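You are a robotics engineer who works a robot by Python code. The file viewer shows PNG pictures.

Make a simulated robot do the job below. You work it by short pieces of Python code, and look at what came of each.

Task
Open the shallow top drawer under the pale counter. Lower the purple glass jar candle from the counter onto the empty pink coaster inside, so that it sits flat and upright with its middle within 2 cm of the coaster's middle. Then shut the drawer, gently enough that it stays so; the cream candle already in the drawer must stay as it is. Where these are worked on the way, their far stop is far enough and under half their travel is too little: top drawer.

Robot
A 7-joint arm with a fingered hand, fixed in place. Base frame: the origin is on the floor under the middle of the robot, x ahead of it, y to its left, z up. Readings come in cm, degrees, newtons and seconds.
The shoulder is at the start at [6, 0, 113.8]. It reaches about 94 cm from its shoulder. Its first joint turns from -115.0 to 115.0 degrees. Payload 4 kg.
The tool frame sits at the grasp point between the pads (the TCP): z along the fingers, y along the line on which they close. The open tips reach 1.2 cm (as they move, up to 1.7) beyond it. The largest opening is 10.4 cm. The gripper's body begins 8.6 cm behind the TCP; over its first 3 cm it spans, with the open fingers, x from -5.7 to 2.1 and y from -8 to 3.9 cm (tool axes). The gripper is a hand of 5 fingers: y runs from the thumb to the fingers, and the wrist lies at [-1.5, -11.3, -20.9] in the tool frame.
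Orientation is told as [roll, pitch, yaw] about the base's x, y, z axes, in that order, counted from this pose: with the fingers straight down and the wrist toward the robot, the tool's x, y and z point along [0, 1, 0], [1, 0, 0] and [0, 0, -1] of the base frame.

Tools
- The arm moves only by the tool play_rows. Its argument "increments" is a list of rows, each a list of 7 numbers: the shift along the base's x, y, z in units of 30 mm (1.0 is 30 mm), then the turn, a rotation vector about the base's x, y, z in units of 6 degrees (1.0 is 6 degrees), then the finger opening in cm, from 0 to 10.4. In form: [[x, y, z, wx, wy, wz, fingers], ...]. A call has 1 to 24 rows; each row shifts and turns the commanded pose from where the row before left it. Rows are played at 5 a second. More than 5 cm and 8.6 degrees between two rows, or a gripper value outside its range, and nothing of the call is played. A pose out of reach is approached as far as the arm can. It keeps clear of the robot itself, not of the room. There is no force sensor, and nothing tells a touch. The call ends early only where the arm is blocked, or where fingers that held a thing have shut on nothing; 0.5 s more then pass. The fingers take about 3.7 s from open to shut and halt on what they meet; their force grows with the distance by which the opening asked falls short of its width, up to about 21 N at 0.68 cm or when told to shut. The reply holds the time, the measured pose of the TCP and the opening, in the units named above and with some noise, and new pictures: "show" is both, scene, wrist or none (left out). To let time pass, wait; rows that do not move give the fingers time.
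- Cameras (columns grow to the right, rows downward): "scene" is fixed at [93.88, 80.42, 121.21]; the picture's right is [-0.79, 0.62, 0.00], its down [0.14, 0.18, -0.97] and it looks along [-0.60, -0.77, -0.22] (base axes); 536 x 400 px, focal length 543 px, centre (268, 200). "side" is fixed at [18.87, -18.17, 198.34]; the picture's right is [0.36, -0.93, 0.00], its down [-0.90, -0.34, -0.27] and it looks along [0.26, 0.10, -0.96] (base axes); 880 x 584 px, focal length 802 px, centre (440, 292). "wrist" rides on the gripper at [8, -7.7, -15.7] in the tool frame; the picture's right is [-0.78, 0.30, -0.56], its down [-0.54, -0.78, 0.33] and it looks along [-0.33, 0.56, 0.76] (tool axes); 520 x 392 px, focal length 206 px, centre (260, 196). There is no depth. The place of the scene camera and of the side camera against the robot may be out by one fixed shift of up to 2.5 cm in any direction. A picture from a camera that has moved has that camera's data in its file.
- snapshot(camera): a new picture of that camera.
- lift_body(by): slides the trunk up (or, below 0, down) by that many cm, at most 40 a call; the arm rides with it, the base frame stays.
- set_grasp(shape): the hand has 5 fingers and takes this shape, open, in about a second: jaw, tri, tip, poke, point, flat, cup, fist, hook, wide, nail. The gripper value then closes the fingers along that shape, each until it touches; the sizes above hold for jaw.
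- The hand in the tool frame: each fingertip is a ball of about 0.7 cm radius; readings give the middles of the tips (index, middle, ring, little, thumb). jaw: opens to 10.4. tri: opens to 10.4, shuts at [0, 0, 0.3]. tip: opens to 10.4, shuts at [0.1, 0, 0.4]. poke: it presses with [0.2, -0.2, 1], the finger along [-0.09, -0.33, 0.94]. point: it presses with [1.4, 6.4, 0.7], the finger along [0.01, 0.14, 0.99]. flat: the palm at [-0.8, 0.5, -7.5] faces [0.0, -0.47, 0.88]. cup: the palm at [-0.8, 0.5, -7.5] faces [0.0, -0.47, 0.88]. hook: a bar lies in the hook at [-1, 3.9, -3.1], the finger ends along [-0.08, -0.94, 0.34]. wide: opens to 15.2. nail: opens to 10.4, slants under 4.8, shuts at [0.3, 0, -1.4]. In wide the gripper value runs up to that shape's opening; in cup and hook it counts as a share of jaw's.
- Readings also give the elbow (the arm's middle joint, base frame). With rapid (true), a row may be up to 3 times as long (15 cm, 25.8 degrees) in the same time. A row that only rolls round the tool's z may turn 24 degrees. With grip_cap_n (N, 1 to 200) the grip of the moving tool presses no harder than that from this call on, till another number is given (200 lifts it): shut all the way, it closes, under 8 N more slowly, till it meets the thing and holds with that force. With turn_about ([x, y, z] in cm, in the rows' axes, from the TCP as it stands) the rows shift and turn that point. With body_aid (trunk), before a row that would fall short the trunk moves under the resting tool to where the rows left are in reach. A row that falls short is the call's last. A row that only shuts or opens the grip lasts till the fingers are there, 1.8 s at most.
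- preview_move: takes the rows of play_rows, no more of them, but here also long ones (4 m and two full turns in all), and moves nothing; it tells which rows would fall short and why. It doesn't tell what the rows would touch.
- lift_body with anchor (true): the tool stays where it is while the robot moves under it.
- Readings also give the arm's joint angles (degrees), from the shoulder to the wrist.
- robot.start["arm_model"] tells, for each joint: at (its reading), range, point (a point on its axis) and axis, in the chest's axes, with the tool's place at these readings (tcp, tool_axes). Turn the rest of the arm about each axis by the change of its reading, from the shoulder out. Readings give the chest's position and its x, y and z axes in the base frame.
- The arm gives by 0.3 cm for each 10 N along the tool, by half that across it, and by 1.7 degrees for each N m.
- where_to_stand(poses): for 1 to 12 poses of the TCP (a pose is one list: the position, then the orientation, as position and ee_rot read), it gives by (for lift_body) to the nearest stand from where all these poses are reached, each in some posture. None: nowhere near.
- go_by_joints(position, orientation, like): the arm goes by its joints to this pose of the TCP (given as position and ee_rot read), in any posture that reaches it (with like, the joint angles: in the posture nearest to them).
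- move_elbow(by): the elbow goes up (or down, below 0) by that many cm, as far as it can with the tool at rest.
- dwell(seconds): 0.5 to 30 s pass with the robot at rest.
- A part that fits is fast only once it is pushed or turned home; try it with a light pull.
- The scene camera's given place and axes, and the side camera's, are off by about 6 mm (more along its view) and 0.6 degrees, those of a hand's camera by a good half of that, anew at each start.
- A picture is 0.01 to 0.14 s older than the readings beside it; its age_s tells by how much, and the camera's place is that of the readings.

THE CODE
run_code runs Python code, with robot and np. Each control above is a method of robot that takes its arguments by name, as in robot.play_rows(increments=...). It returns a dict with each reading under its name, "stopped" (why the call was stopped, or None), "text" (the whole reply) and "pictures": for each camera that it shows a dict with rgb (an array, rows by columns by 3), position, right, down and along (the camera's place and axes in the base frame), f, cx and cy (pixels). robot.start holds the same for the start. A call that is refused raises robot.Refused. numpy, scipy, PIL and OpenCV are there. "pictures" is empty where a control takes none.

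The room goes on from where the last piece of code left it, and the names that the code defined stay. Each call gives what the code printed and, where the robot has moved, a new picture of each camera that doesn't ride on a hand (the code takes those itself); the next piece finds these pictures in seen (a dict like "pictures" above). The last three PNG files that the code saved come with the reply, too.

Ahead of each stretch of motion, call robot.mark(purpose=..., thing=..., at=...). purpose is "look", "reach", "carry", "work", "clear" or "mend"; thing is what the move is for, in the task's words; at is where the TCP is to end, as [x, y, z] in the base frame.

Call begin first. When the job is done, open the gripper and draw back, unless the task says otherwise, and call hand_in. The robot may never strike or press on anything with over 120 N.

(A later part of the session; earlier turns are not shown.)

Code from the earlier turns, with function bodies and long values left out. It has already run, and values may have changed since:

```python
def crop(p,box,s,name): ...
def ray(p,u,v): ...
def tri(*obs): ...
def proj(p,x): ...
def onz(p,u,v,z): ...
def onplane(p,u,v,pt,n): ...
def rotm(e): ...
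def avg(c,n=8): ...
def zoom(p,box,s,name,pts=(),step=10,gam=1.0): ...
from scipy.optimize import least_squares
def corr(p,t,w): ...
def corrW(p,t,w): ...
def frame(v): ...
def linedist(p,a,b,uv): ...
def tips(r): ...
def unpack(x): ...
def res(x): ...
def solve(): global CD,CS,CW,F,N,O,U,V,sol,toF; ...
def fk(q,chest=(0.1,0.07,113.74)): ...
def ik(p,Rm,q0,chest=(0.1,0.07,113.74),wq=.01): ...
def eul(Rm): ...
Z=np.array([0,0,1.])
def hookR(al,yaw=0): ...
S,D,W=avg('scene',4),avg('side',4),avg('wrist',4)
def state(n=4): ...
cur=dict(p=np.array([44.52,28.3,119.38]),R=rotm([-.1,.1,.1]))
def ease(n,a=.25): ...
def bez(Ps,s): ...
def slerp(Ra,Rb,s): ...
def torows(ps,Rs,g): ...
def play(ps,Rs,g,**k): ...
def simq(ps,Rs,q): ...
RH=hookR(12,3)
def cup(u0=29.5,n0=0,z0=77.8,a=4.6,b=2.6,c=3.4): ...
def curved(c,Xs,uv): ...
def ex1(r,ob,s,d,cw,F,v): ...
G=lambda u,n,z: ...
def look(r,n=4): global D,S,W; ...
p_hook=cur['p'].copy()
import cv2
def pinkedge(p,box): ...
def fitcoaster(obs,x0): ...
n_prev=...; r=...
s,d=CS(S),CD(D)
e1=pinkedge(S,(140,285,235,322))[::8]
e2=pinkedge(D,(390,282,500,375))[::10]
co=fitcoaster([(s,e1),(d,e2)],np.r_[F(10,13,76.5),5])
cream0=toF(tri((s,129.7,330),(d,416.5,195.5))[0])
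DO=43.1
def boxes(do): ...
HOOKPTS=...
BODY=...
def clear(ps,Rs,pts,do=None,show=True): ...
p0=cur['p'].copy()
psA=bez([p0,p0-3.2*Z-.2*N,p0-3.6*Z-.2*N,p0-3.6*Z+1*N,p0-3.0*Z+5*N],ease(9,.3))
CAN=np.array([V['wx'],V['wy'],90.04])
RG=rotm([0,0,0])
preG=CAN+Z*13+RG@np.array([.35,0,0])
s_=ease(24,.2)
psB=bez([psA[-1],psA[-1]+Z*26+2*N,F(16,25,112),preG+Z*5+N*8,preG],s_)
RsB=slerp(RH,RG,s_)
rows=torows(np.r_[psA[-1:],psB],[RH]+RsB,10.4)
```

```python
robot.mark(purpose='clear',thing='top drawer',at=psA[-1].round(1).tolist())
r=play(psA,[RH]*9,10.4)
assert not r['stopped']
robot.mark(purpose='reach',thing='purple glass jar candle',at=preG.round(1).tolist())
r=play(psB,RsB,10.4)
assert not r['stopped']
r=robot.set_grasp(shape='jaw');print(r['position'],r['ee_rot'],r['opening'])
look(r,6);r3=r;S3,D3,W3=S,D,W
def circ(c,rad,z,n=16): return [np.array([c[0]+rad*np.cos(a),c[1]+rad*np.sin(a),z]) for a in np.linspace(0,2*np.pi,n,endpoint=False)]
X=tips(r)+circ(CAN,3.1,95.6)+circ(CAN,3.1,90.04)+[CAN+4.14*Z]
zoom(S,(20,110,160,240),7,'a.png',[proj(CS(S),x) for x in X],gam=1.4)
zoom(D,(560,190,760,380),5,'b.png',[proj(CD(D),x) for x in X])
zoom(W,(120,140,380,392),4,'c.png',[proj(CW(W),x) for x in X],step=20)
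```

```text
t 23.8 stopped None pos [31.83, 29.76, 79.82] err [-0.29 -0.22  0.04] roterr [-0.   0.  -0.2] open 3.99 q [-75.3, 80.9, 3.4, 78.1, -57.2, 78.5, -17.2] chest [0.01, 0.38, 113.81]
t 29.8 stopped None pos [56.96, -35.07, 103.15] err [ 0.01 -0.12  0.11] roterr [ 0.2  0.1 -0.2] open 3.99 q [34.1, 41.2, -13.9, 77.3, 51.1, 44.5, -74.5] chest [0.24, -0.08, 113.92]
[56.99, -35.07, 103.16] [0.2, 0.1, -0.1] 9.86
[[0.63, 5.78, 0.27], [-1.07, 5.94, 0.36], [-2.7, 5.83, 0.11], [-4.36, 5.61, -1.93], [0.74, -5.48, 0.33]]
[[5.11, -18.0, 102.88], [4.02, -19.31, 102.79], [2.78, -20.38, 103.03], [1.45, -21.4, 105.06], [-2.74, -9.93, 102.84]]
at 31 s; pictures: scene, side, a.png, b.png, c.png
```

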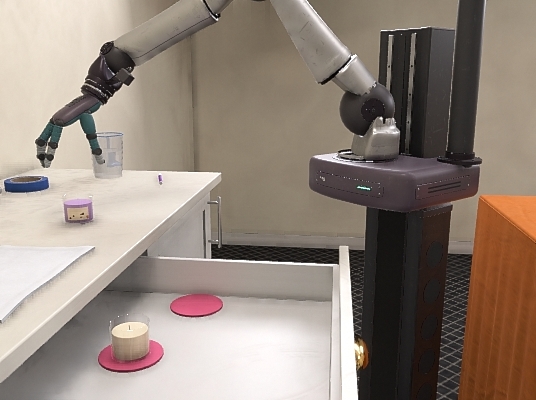

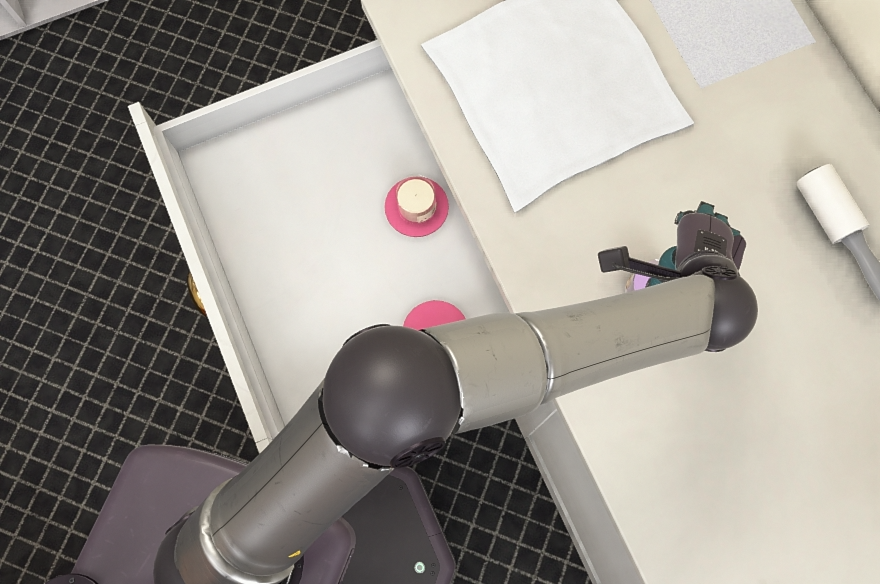

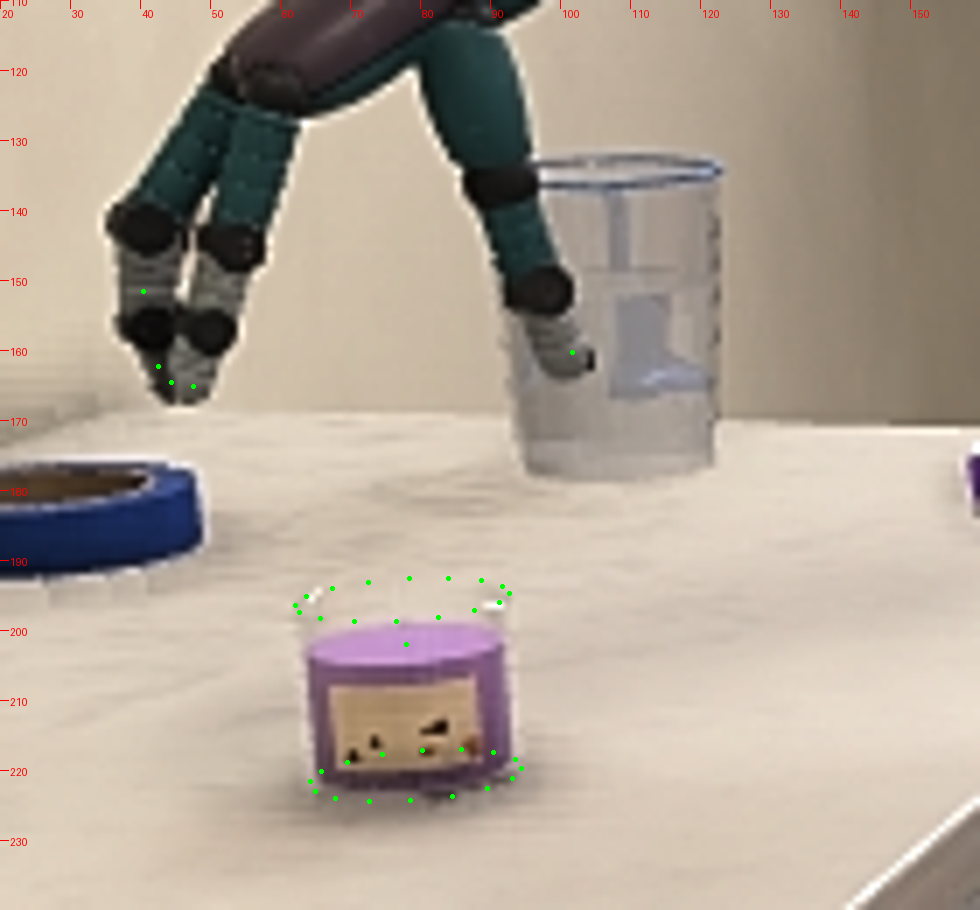

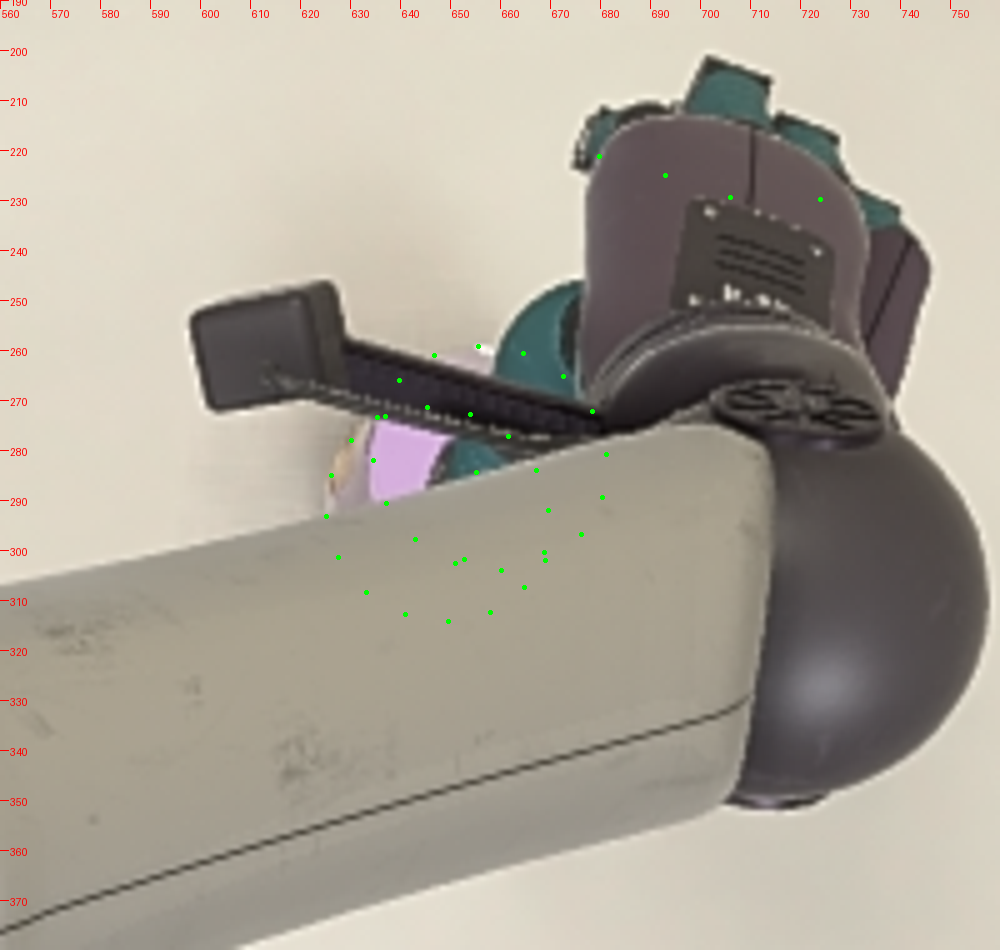

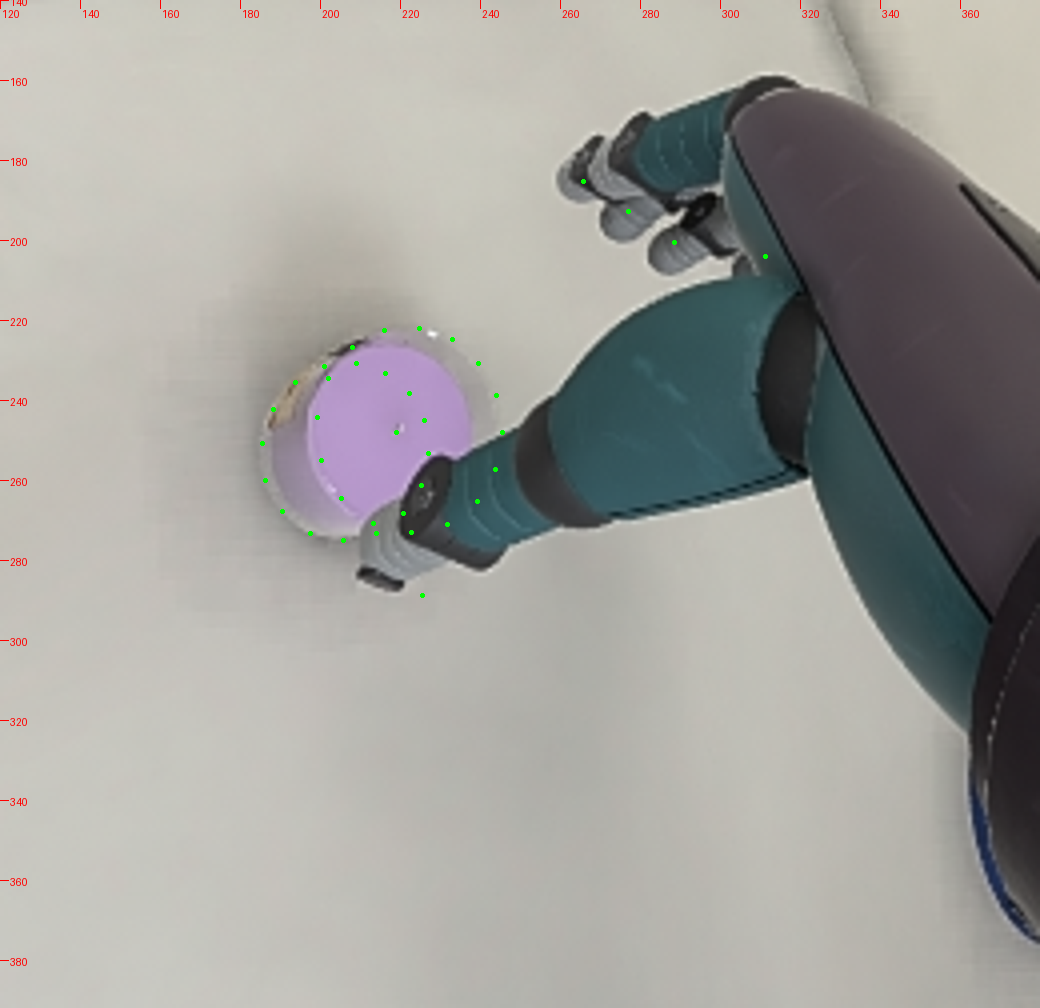

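```python
pG=CAN+Z*3.6+RG@np.array([.42,0,0])+np.array([.03,0,0])
robot.mark(purpose='reach',thing='purple glass jar candle',at=pG.round(1).tolist())
ps=bez([cur['p'],pG],ease(8,.35))
r=play(ps,[RG]*8,np.linspace(10.4,8.0,8))
look(r)
X=tips(r)+circ(CAN,3.1,95.6)+[CAN+4.14*Z]
print([(round(float(np.linalg.norm((x-CAN)[:2])),2),(x-CAN).round(2)) for x in tips(r)])
zoom(S,(20,140,160,240),7,'a.png',[proj(CS(S),x) for x in X],gam=1.4)
zoom(W,(160,140,380,340),4.5,'c.png',[proj(CW(W),x) for x in X],step=20)
```

```text
t 32.8 stopped None pos [56.9, -35.12, 93.77] err [-0.08 -0.24  0.13] roterr [ 0.2  0.1 -0.2] open 8.23 q [38.2, 49.4, -7.1, 79.8, 57.3, 35.1, -85.3] chest [0.25, -0.1, 113.92]
[[0.56, 4.66, 0.38], [-0.99, 4.71, 0.4], [-2.67, 4.78, -0.06], [-4.32, 4.87, -1.5], [-0.07, -4.68, 0.3]]
[[4.17, -17.23, 93.38], [3.1, -18.36, 93.36], [1.96, -19.59, 93.81], [0.85, -20.82, 95.25], [-2.85, -11.04, 93.48]]
[(4.67, array([4.61, 0.72, 3.34])), (4.73, array([ 4.65, -0.83,  3.32])), (5.34, array([ 4.72, -2.51,  3.77])), (6.36, array([ 4.81, -4.16,  5.21])), (4.73, array([-4.73,  0.13,  3.44]))]
at 33 s; pictures: scene, side, a.png, c.png
```

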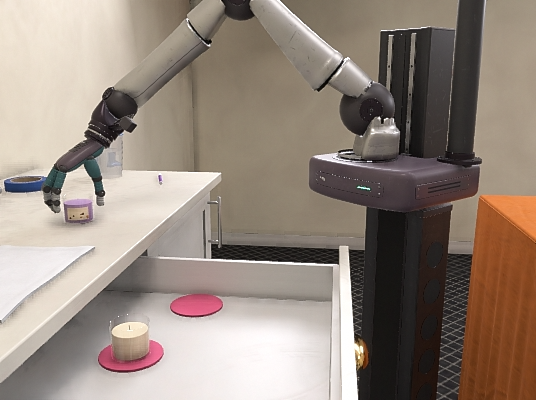

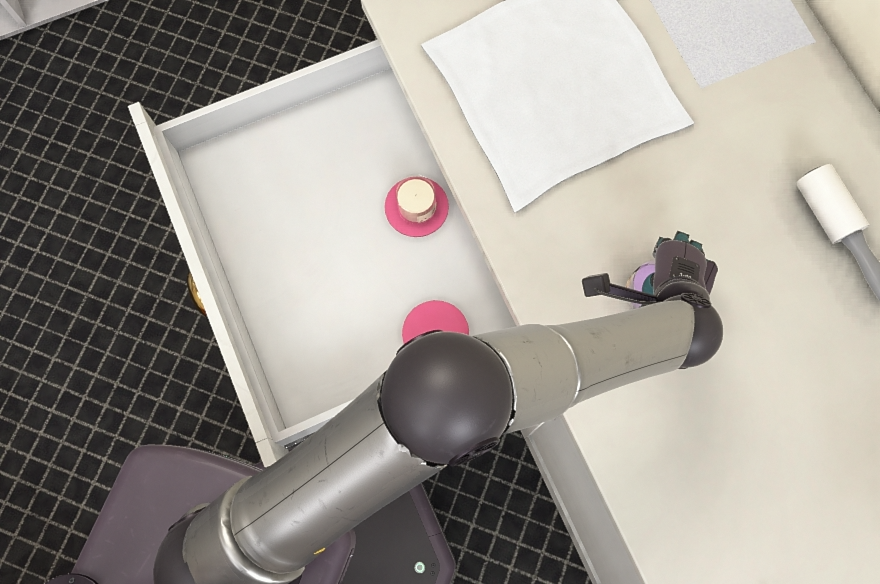

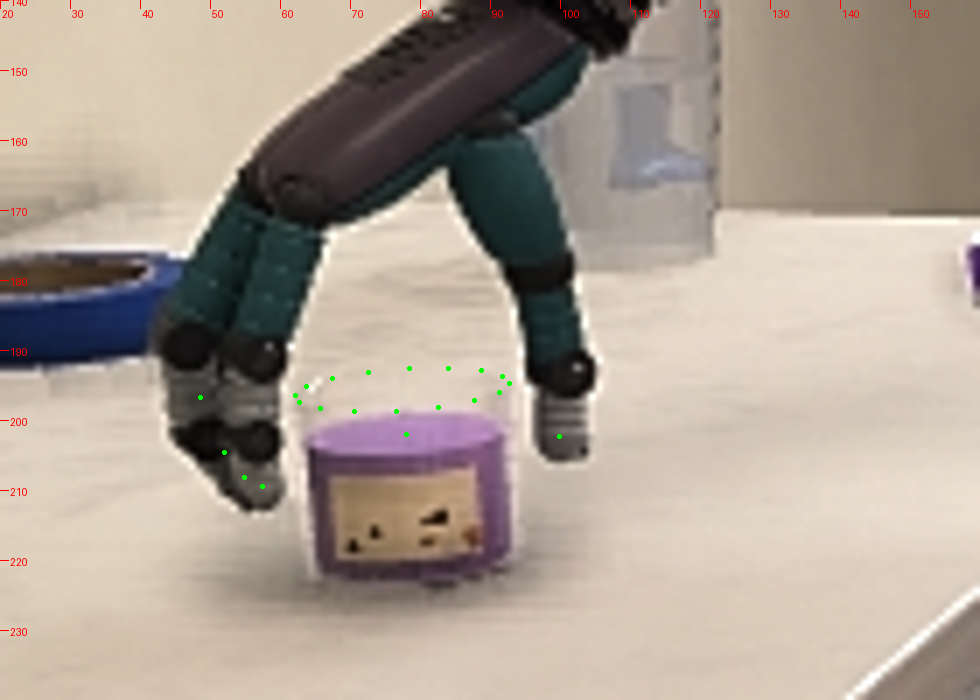

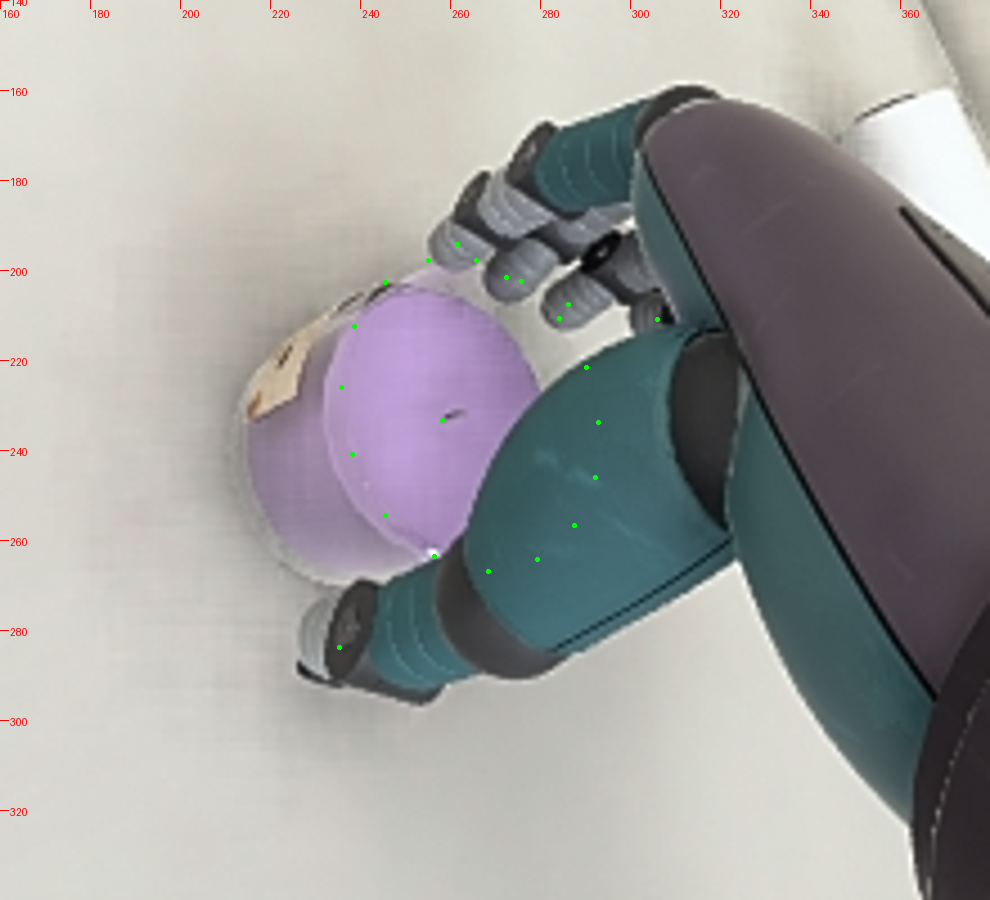

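```python
r=play([cur['p']],[RG],5.2,grip_cap_n=16)
look(r);r4=r;W4=W
print([(round(float(np.linalg.norm((x-CAN)[:2])),2),(x-CAN).round(2)) for x in tips(r)])
X=tips(r)+circ(CAN,3.1,95.6)+[CAN+4.14*Z]
zoom(S,(20,140,160,240),7,'a.png',[proj(CS(S),x) for x in X],gam=1.4)
zoom(W,(160,140,380,340),4.5,'c.png',[proj(CW(W),x) for x in X],step=20)
```

```text
t 34.2 stopped None pos [56.94, -35.11, 93.76] err [-0.04 -0.23  0.12] roterr [ 0.2  0.1 -0.2] open 5.32 q [38.2, 49.4, -7.1, 79.7, 57.3, 35.1, -85.3] chest [0.26, -0.1, 113.92]
[[0.57, 3.52, 0.37], [-1.09, 3.45, 0.42], [-2.67, 2.9, 0.11], [-4.34, 2.98, -1.23], [0.02, -3.41, 0.34]]
[[3.41, -16.44, 93.39], [2.18, -17.55, 93.33], [0.67, -18.28, 93.64], [-0.46, -19.51, 94.97], [-1.85, -11.9, 93.43]]
[(3.59, array([3.51, 0.75, 3.35])), (3.55, array([ 3.43, -0.91,  3.29])), (3.81, array([ 2.88, -2.49,  3.6 ])), (5.11, array([ 2.95, -4.17,  4.93])), (3.43, array([-3.42,  0.22,  3.39]))]
at 34 s; pictures: scene, side, a.png, c.png
```

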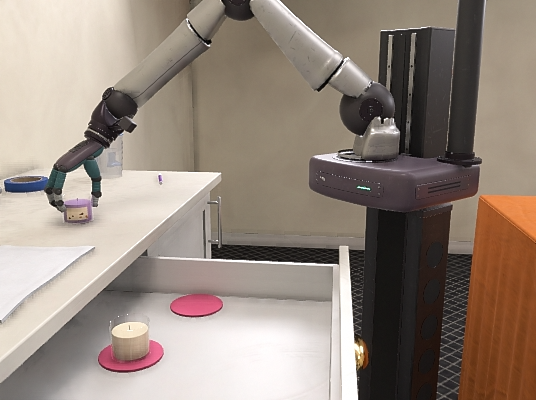

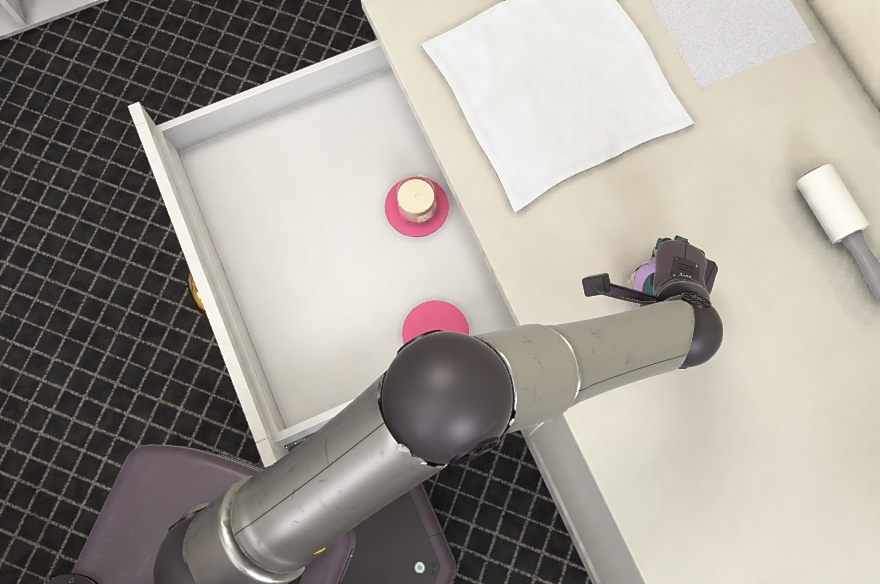

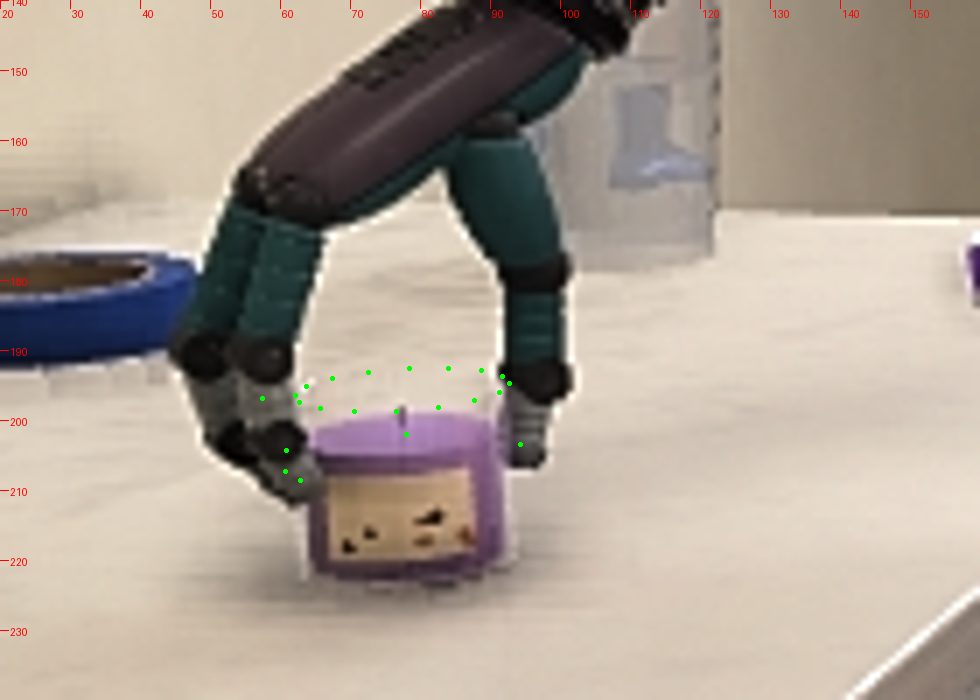

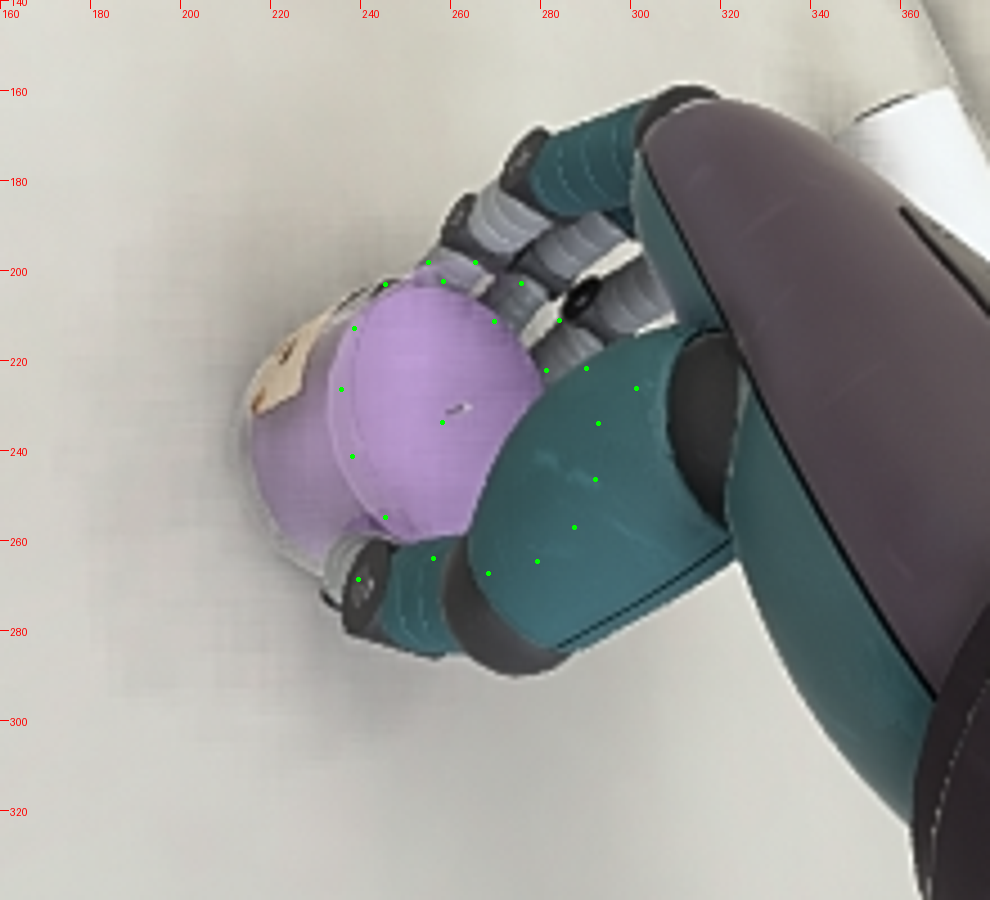

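```python
offC=np.array([.1,-.19,-3.72])   # candle base from the measured TCP
COA=np.array([co[0],co[1],76.5])
pP=COA-offC
JAW=[([.56,4.66,.38],.75),([-1,4.7,.4],.75),([-2.7,4.8,0],.75),([-4.3,4.9,-1.5],.75),([0,-4.7,.3],.8),([.9,5,-4],.95),([-.9,6.2,-4],.95),([-2.9,5.7,-4.4],.95),([-4.8,5,-5.3],.95),([0,-4.8,-1.7],1),([0,-4.2,-4.5],1.2),([0,-3.5,-8],1.8)]
CANP=[([3.1*np.cos(a)-.2,3.1*np.sin(a),z],0) for a in np.linspace(0,6.28,12,endpoint=False) for z in(3.72,-1.9)]
hov=pP+Z*2.5
s_=ease(24,.25)
ps=bez([cur['p'],cur['p']+Z*9,cur['p']+Z*7+N*8,pP+Z*24+N*1,pP+Z*22+N*1,pP+Z*14,hov],s_)
clear(ps,[RG]*24,JAW+BODY);clear(ps,[RG]*24,CANP);clear([pP],[RG],JAW+BODY)
print([toF(p).round(1).tolist() for p in ps])
simq(ps,[RG]*24,r['joint angles'])
print(robot.preview_move(increments=torows(ps,[RG]*24,4.8))['text'])
```

```text
[(2.9, 'counter', 1), (3.7, 'counter', 0), (5.0, 'counter', 4), (6.4, 'counter', 0), (7.8, 'counter', 1), (8.8, 'counter', 1), (9.5, 'counter', 4), (9.9, 'counter', 1), (10.2, 'counter', 1), (10.4, 'counter', 1), (10.4, 'counter', 1), (10.3, 'counter', 1), (9.9, 'counter', 1), (9.4, 'counter', 1), (8.6, 'counter', 2), (7.1, 'counter', 2), (5.5, 'counter', 2), (4.0, 'counter', 3), (2.8, 'counter', 3), (2.7, 'counter', 3), (1.8, 'wallR', 4), (1.5, 'wallR', 4), (1.5, 'wallR', 9), (1.3, 'wallR', 9)]
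[(0.3, 'counter', 22), (1.1, 'counter', 0), (2.4, 'counter', 22), (3.9, 'counter', 22), (5.2, 'counter', 0), (6.2, 'counter', 0), (6.9, 'counter', 22), (7.3, 'counter', 0), (7.6, 'counter', 0), (7.8, 'counter', 22), (7.8, 'counter', 2), (7.7, 'counter', 4), (7.4, 'counter', 10), (7.3, 'counter', 10), (7.2, 'counter', 10), (6.9, 'counter', 8), (6.8, 'counter', 10), (4.8, 'wallR', 14), (2.9, 'wallR', 14), (2.5, 'wallR', 16), (2.5, 'wallR', 16), (2.5, 'wallR', 16), (2.5, 'wallR', 16), (2.5, 'wallR', 16)]
[(1.2, 'wallR', 9)]
[[0.7, -14.2, 94.1], [0.7, -14.1, 94.9], [0.8, -13.8, 96.2], [0.9, -13.0, 97.6], [1.2, -11.4, 99.0], [1.7, -9.1, 100.0], [2.4, -6.7, 100.6], [3.1, -4.3, 101.1], [3.9, -1.9, 101.4], [4.8, 0.6, 101.6], [5.6, 3.0, 101.6], [6.5, 5.4, 101.5], [7.4, 7.8, 101.1], [8.4, 10.0, 100.3], [9.2, 12.0, 98.9], [9.8, 13.2, 96.7], [10.0, 13.7, 94.2], [10.2, 13.8, 91.7], [10.2, 13.8, 89.1], [10.2, 13.8, 87.0], [10.2, 13.8, 85.3], [10.2, 13.7, 84.0], [10.2, 13.7, 83.1], [10.2, 13.7, 82.7]]
2 [  0.75 -13.83  96.15] [ 37.  47.  -9.  80.  56.  37. -83.] 0.0 elb [ -7.  21. 138.] wr [ -8.  -7. 117.]
5 [ 1.73 -9.11 99.99] [ 34.  37.  -9.  91.  55.  36. -82.] 0.0 elb [ -7.  26. 142.] wr [ -7.  -2. 121.]
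8 [  3.92  -1.87 101.39] [ 31.  26.  -8. 105.  56.  30. -83.] 0.0 elb [ -7.  32. 145.] wr [ -5.   5. 122.]
11 [  6.51   5.39 101.47] [ 28.  17.  -5. 118.  60.  23. -83.] 0.0 elb [ -8.  37. 147.] wr [ -3.  12. 122.]
14 [ 9.2  11.97 98.9 ] [ 27.  14.   4. 129.  79.  13. -98.] 0.04 elb [ -8.  38. 148.] wr [  0.  19. 120.]
17 [10.17 13.83 91.67] [   9.   27.  -13.  132.  130.   22. -146.] 0.02 elb [ -1.  34. 145.] wr [  1.  21. 113.]
20 [10.22 13.75 85.27] [   4.   41.  -17.  131.  143.   34. -155.] 0.0 elb [  4.  29. 140.] wr [  1.  21. 106.]
23 [10.22 13.73 82.72] [   4.   47.  -17.  129.  147.   37. -157.] 0.0 elb [  6.  27. 138.] wr [  1.  21. 104.]
every row is in reach
fingertips at the last pose, as now bent (base frame): [[47.3, -8.0, 82.4], [47.2, -9.7, 82.4], [46.7, -11.3, 82.7], [46.8, -12.9, 84.0], [40.4, -8.5, 82.5]]
at 34 s; pictures: scene, side
```

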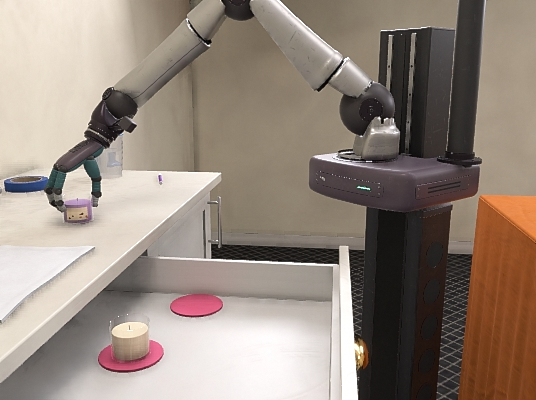

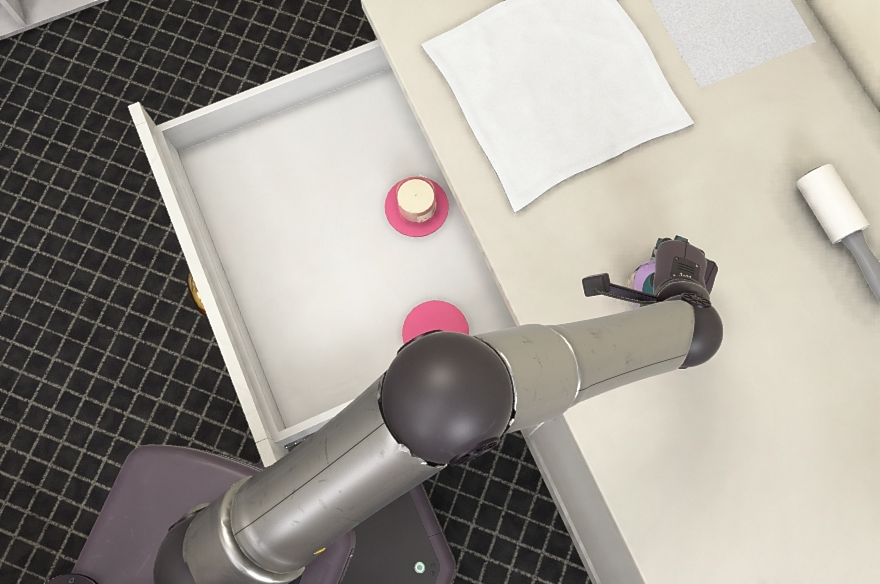

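```python
RP=rotm([0,0,8])
hov=pP+Z*7.5
s_=ease(24,.25)
ps=bez([cur['p'],cur['p']+Z*9,cur['p']+Z*6+N*8,pP+Z*22+N*.5,pP+Z*22+N*1,pP+Z*16,hov],s_);Rs=slerp(RG,RP,np.minimum(1,s_*1.6))
pv=robot.preview_move(increments=torows(list(ps[:-2])+[hov,pP],Rs,4.8))['text'];print(pv)
assert pv.startswith('every row')
clear(ps,Rs,JAW+BODY+CANP);clear([pP],[RP],JAW+BODY)
robot.mark(purpose='carry',thing='purple glass jar candle',at=pP.round(1).tolist())
r=play(ps,Rs,4.8)
look(r,6);r5=r;W5=W
Cb=np.array(r['position'])+rotm(r['ee_rot'])@rotm(r4['ee_rot']).T@offC;print('cand base',toF(Cb))
X=tips(r)+circ(Cb,2.95,Cb[2])+[Cb+4.14*Z]+circ(COA,5.15,76.4,24)
zoom(S,(130,200,280,330),7,'a.png',[proj(CS(S),x) for x in X],gam=1.)
zoom(W,(160,140,380,340),4.5,'c.png',[proj(CW(W),x) for x in X],step=20)
```

```text
every row is in reach
fingertips at the last pose, as now bent (base frame): [[47.2, -7.5, 79.9], [47.4, -9.2, 79.9], [47.1, -10.8, 80.2], [47.4, -12.4, 81.5], [40.5, -8.9, 80.0]]
[(0.2, 'counter', 19), (1.0, 'counter', 19), (2.1, 'counter', 19), (3.5, 'counter', 41), (4.7, 'counter', 19), (5.6, 'counter', 19), (6.2, 'counter', 41), (6.5, 'counter', 19), (6.8, 'counter', 41), (6.9, 'counter', 19), (7.0, 'counter', 19), (7.1, 'counter', 35), (7.0, 'counter', 25), (6.9, 'counter', 29), (7.0, 'counter', 29), (7.3, 'counter', 29), (7.3, 'counter', 29), (6.7, 'counter', 2), (5.3, 'counter', 2), (3.9, 'counter', 3), (3.1, 'counter', 3), (2.8, 'wallR', 35), (2.5, 'wallR', 35), (2.4, 'wallR', 35)]
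[(0.8, 'wallR', 9)]
t 40.3 stopped None pos [43.79, -8.58, 87.88] err [-0.11 -0.15  0.16] roterr [ 0.2 -0.2  0.3] open 5.16 q [18.2, 35.0, -6.4, 130.1, 128.6, 28.3, -156.0] chest [0.06, 0.06, 113.77]
[[0.61, 3.43, 0.42], [-1.09, 3.45, 0.42], [-2.65, 2.87, 0.02], [-4.26, 2.88, -1.22], [0.06, -3.5, 0.27]]
[[13.16, 12.14, 87.47], [12.15, 10.76, 87.47], [10.75, 9.86, 87.86], [9.79, 8.57, 89.1], [7.28, 15.85, 87.6]]
cand base [10.03 13.48 84.16]
at 40 s; pictures: scene, side, a.png, c.png
```

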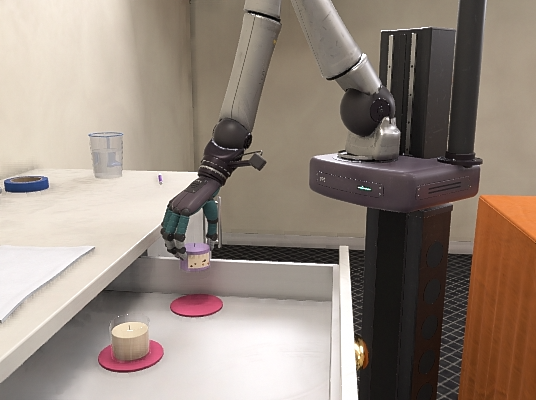

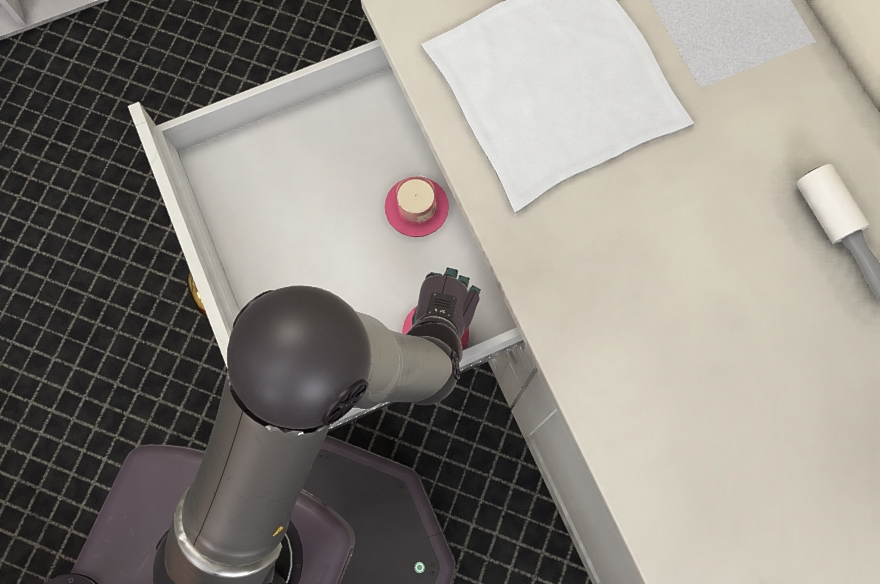

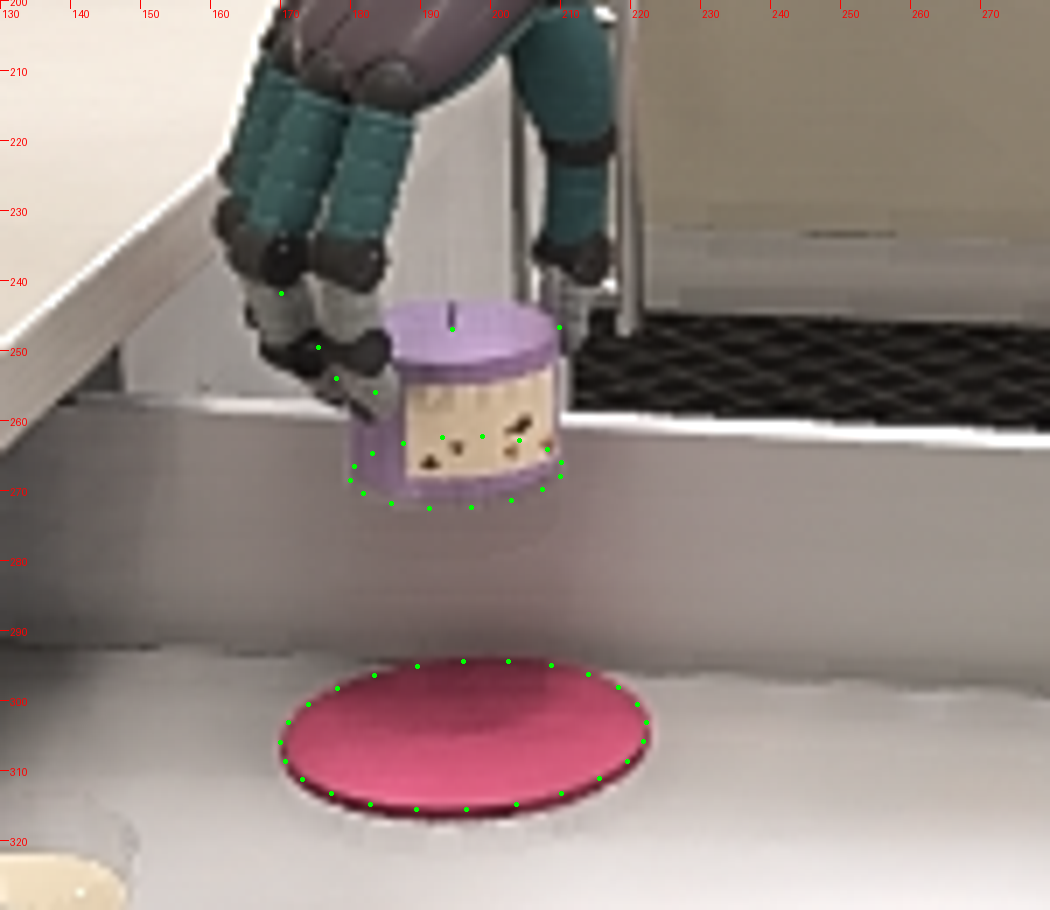

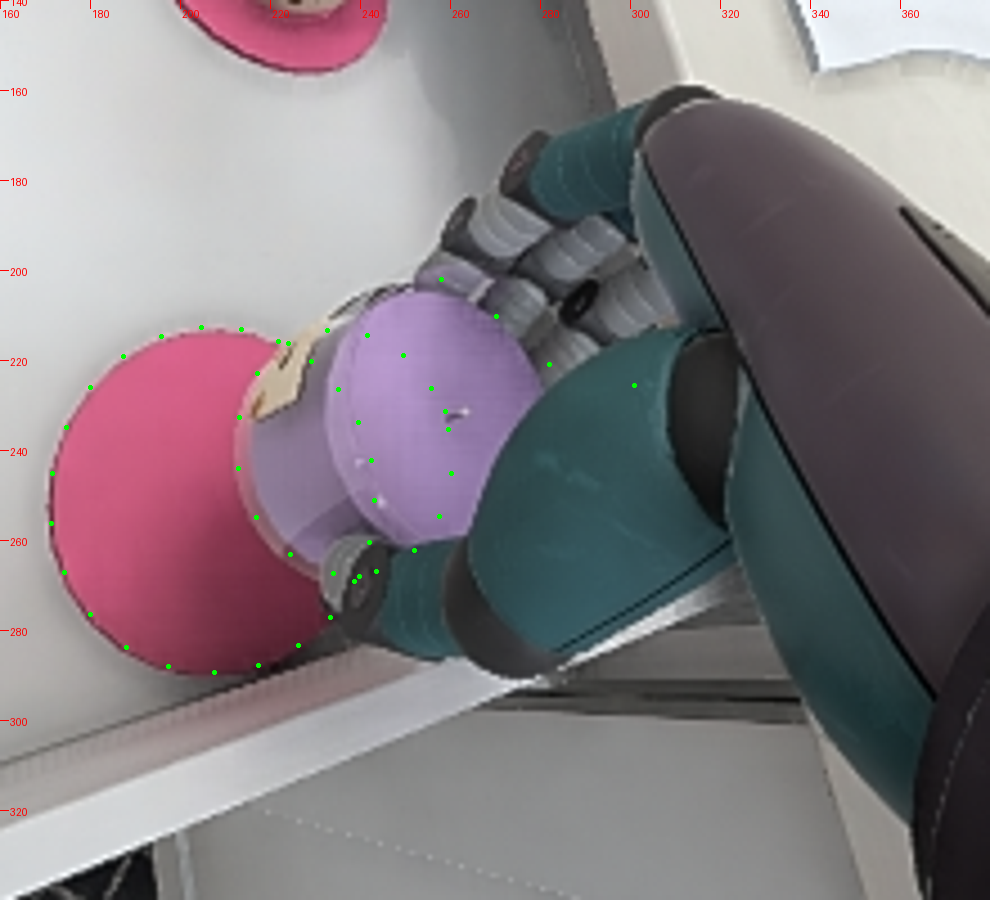

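```python
tgt=cur['p']+.3*U+.05*N-7.68*Z
robot.mark(purpose='carry',thing='purple glass jar candle',at=tgt.round(1).tolist())
v=np.array([.4,.9,1.2,1.2,1.1,.9,.7,.5,.35,.25,.18]);s_=np.cumsum(v)/v.sum()
ps=bez([cur['p'],cur['p']+.3*U-2*Z,tgt],s_)
r=play(ps,[RP]*len(ps),4.8)
look(r,6);r6=r;W6=W;S6=S
Cb=np.array(r['position'])+rotm(r['ee_rot'])@rotm(r4['ee_rot']).T@offC;print('cand base',toF(Cb))
X=tips(r)+circ(Cb,2.95,Cb[2])+[Cb+4.14*Z]+circ(COA,5.15,76.4,24)
zoom(S,(150,230,250,330),10,'a.png',gam=1.)
zoom(W,(160,140,380,340),4.5,'c.png',[proj(CW(W),x) for x in X],step=20)
```

```text
t 42.8 stopped None pos [43.91, -8.34, 80.3] err [-0.16 -0.16  0.26] roterr [ 0.2 -0.3  0.3] open 5.15 q [-0.5, 54.5, -24.6, 126.0, 137.4, 46.6, -153.0] chest [0.07, 0.1, 113.76]
[[0.61, 3.43, 0.42], [-1.0, 3.36, 0.42], [-2.59, 2.92, 0.14], [-4.26, 2.88, -1.22], [0.06, -3.5, 0.27]]
[[13.41, 12.22, 79.9], [12.39, 10.97, 79.89], [11.08, 9.96, 80.17], [10.04, 8.65, 81.52], [7.53, 15.93, 80.01]]
cand base [10.28 13.56 76.58]
at 43 s; pictures: scene, side, a.png, c.png
```

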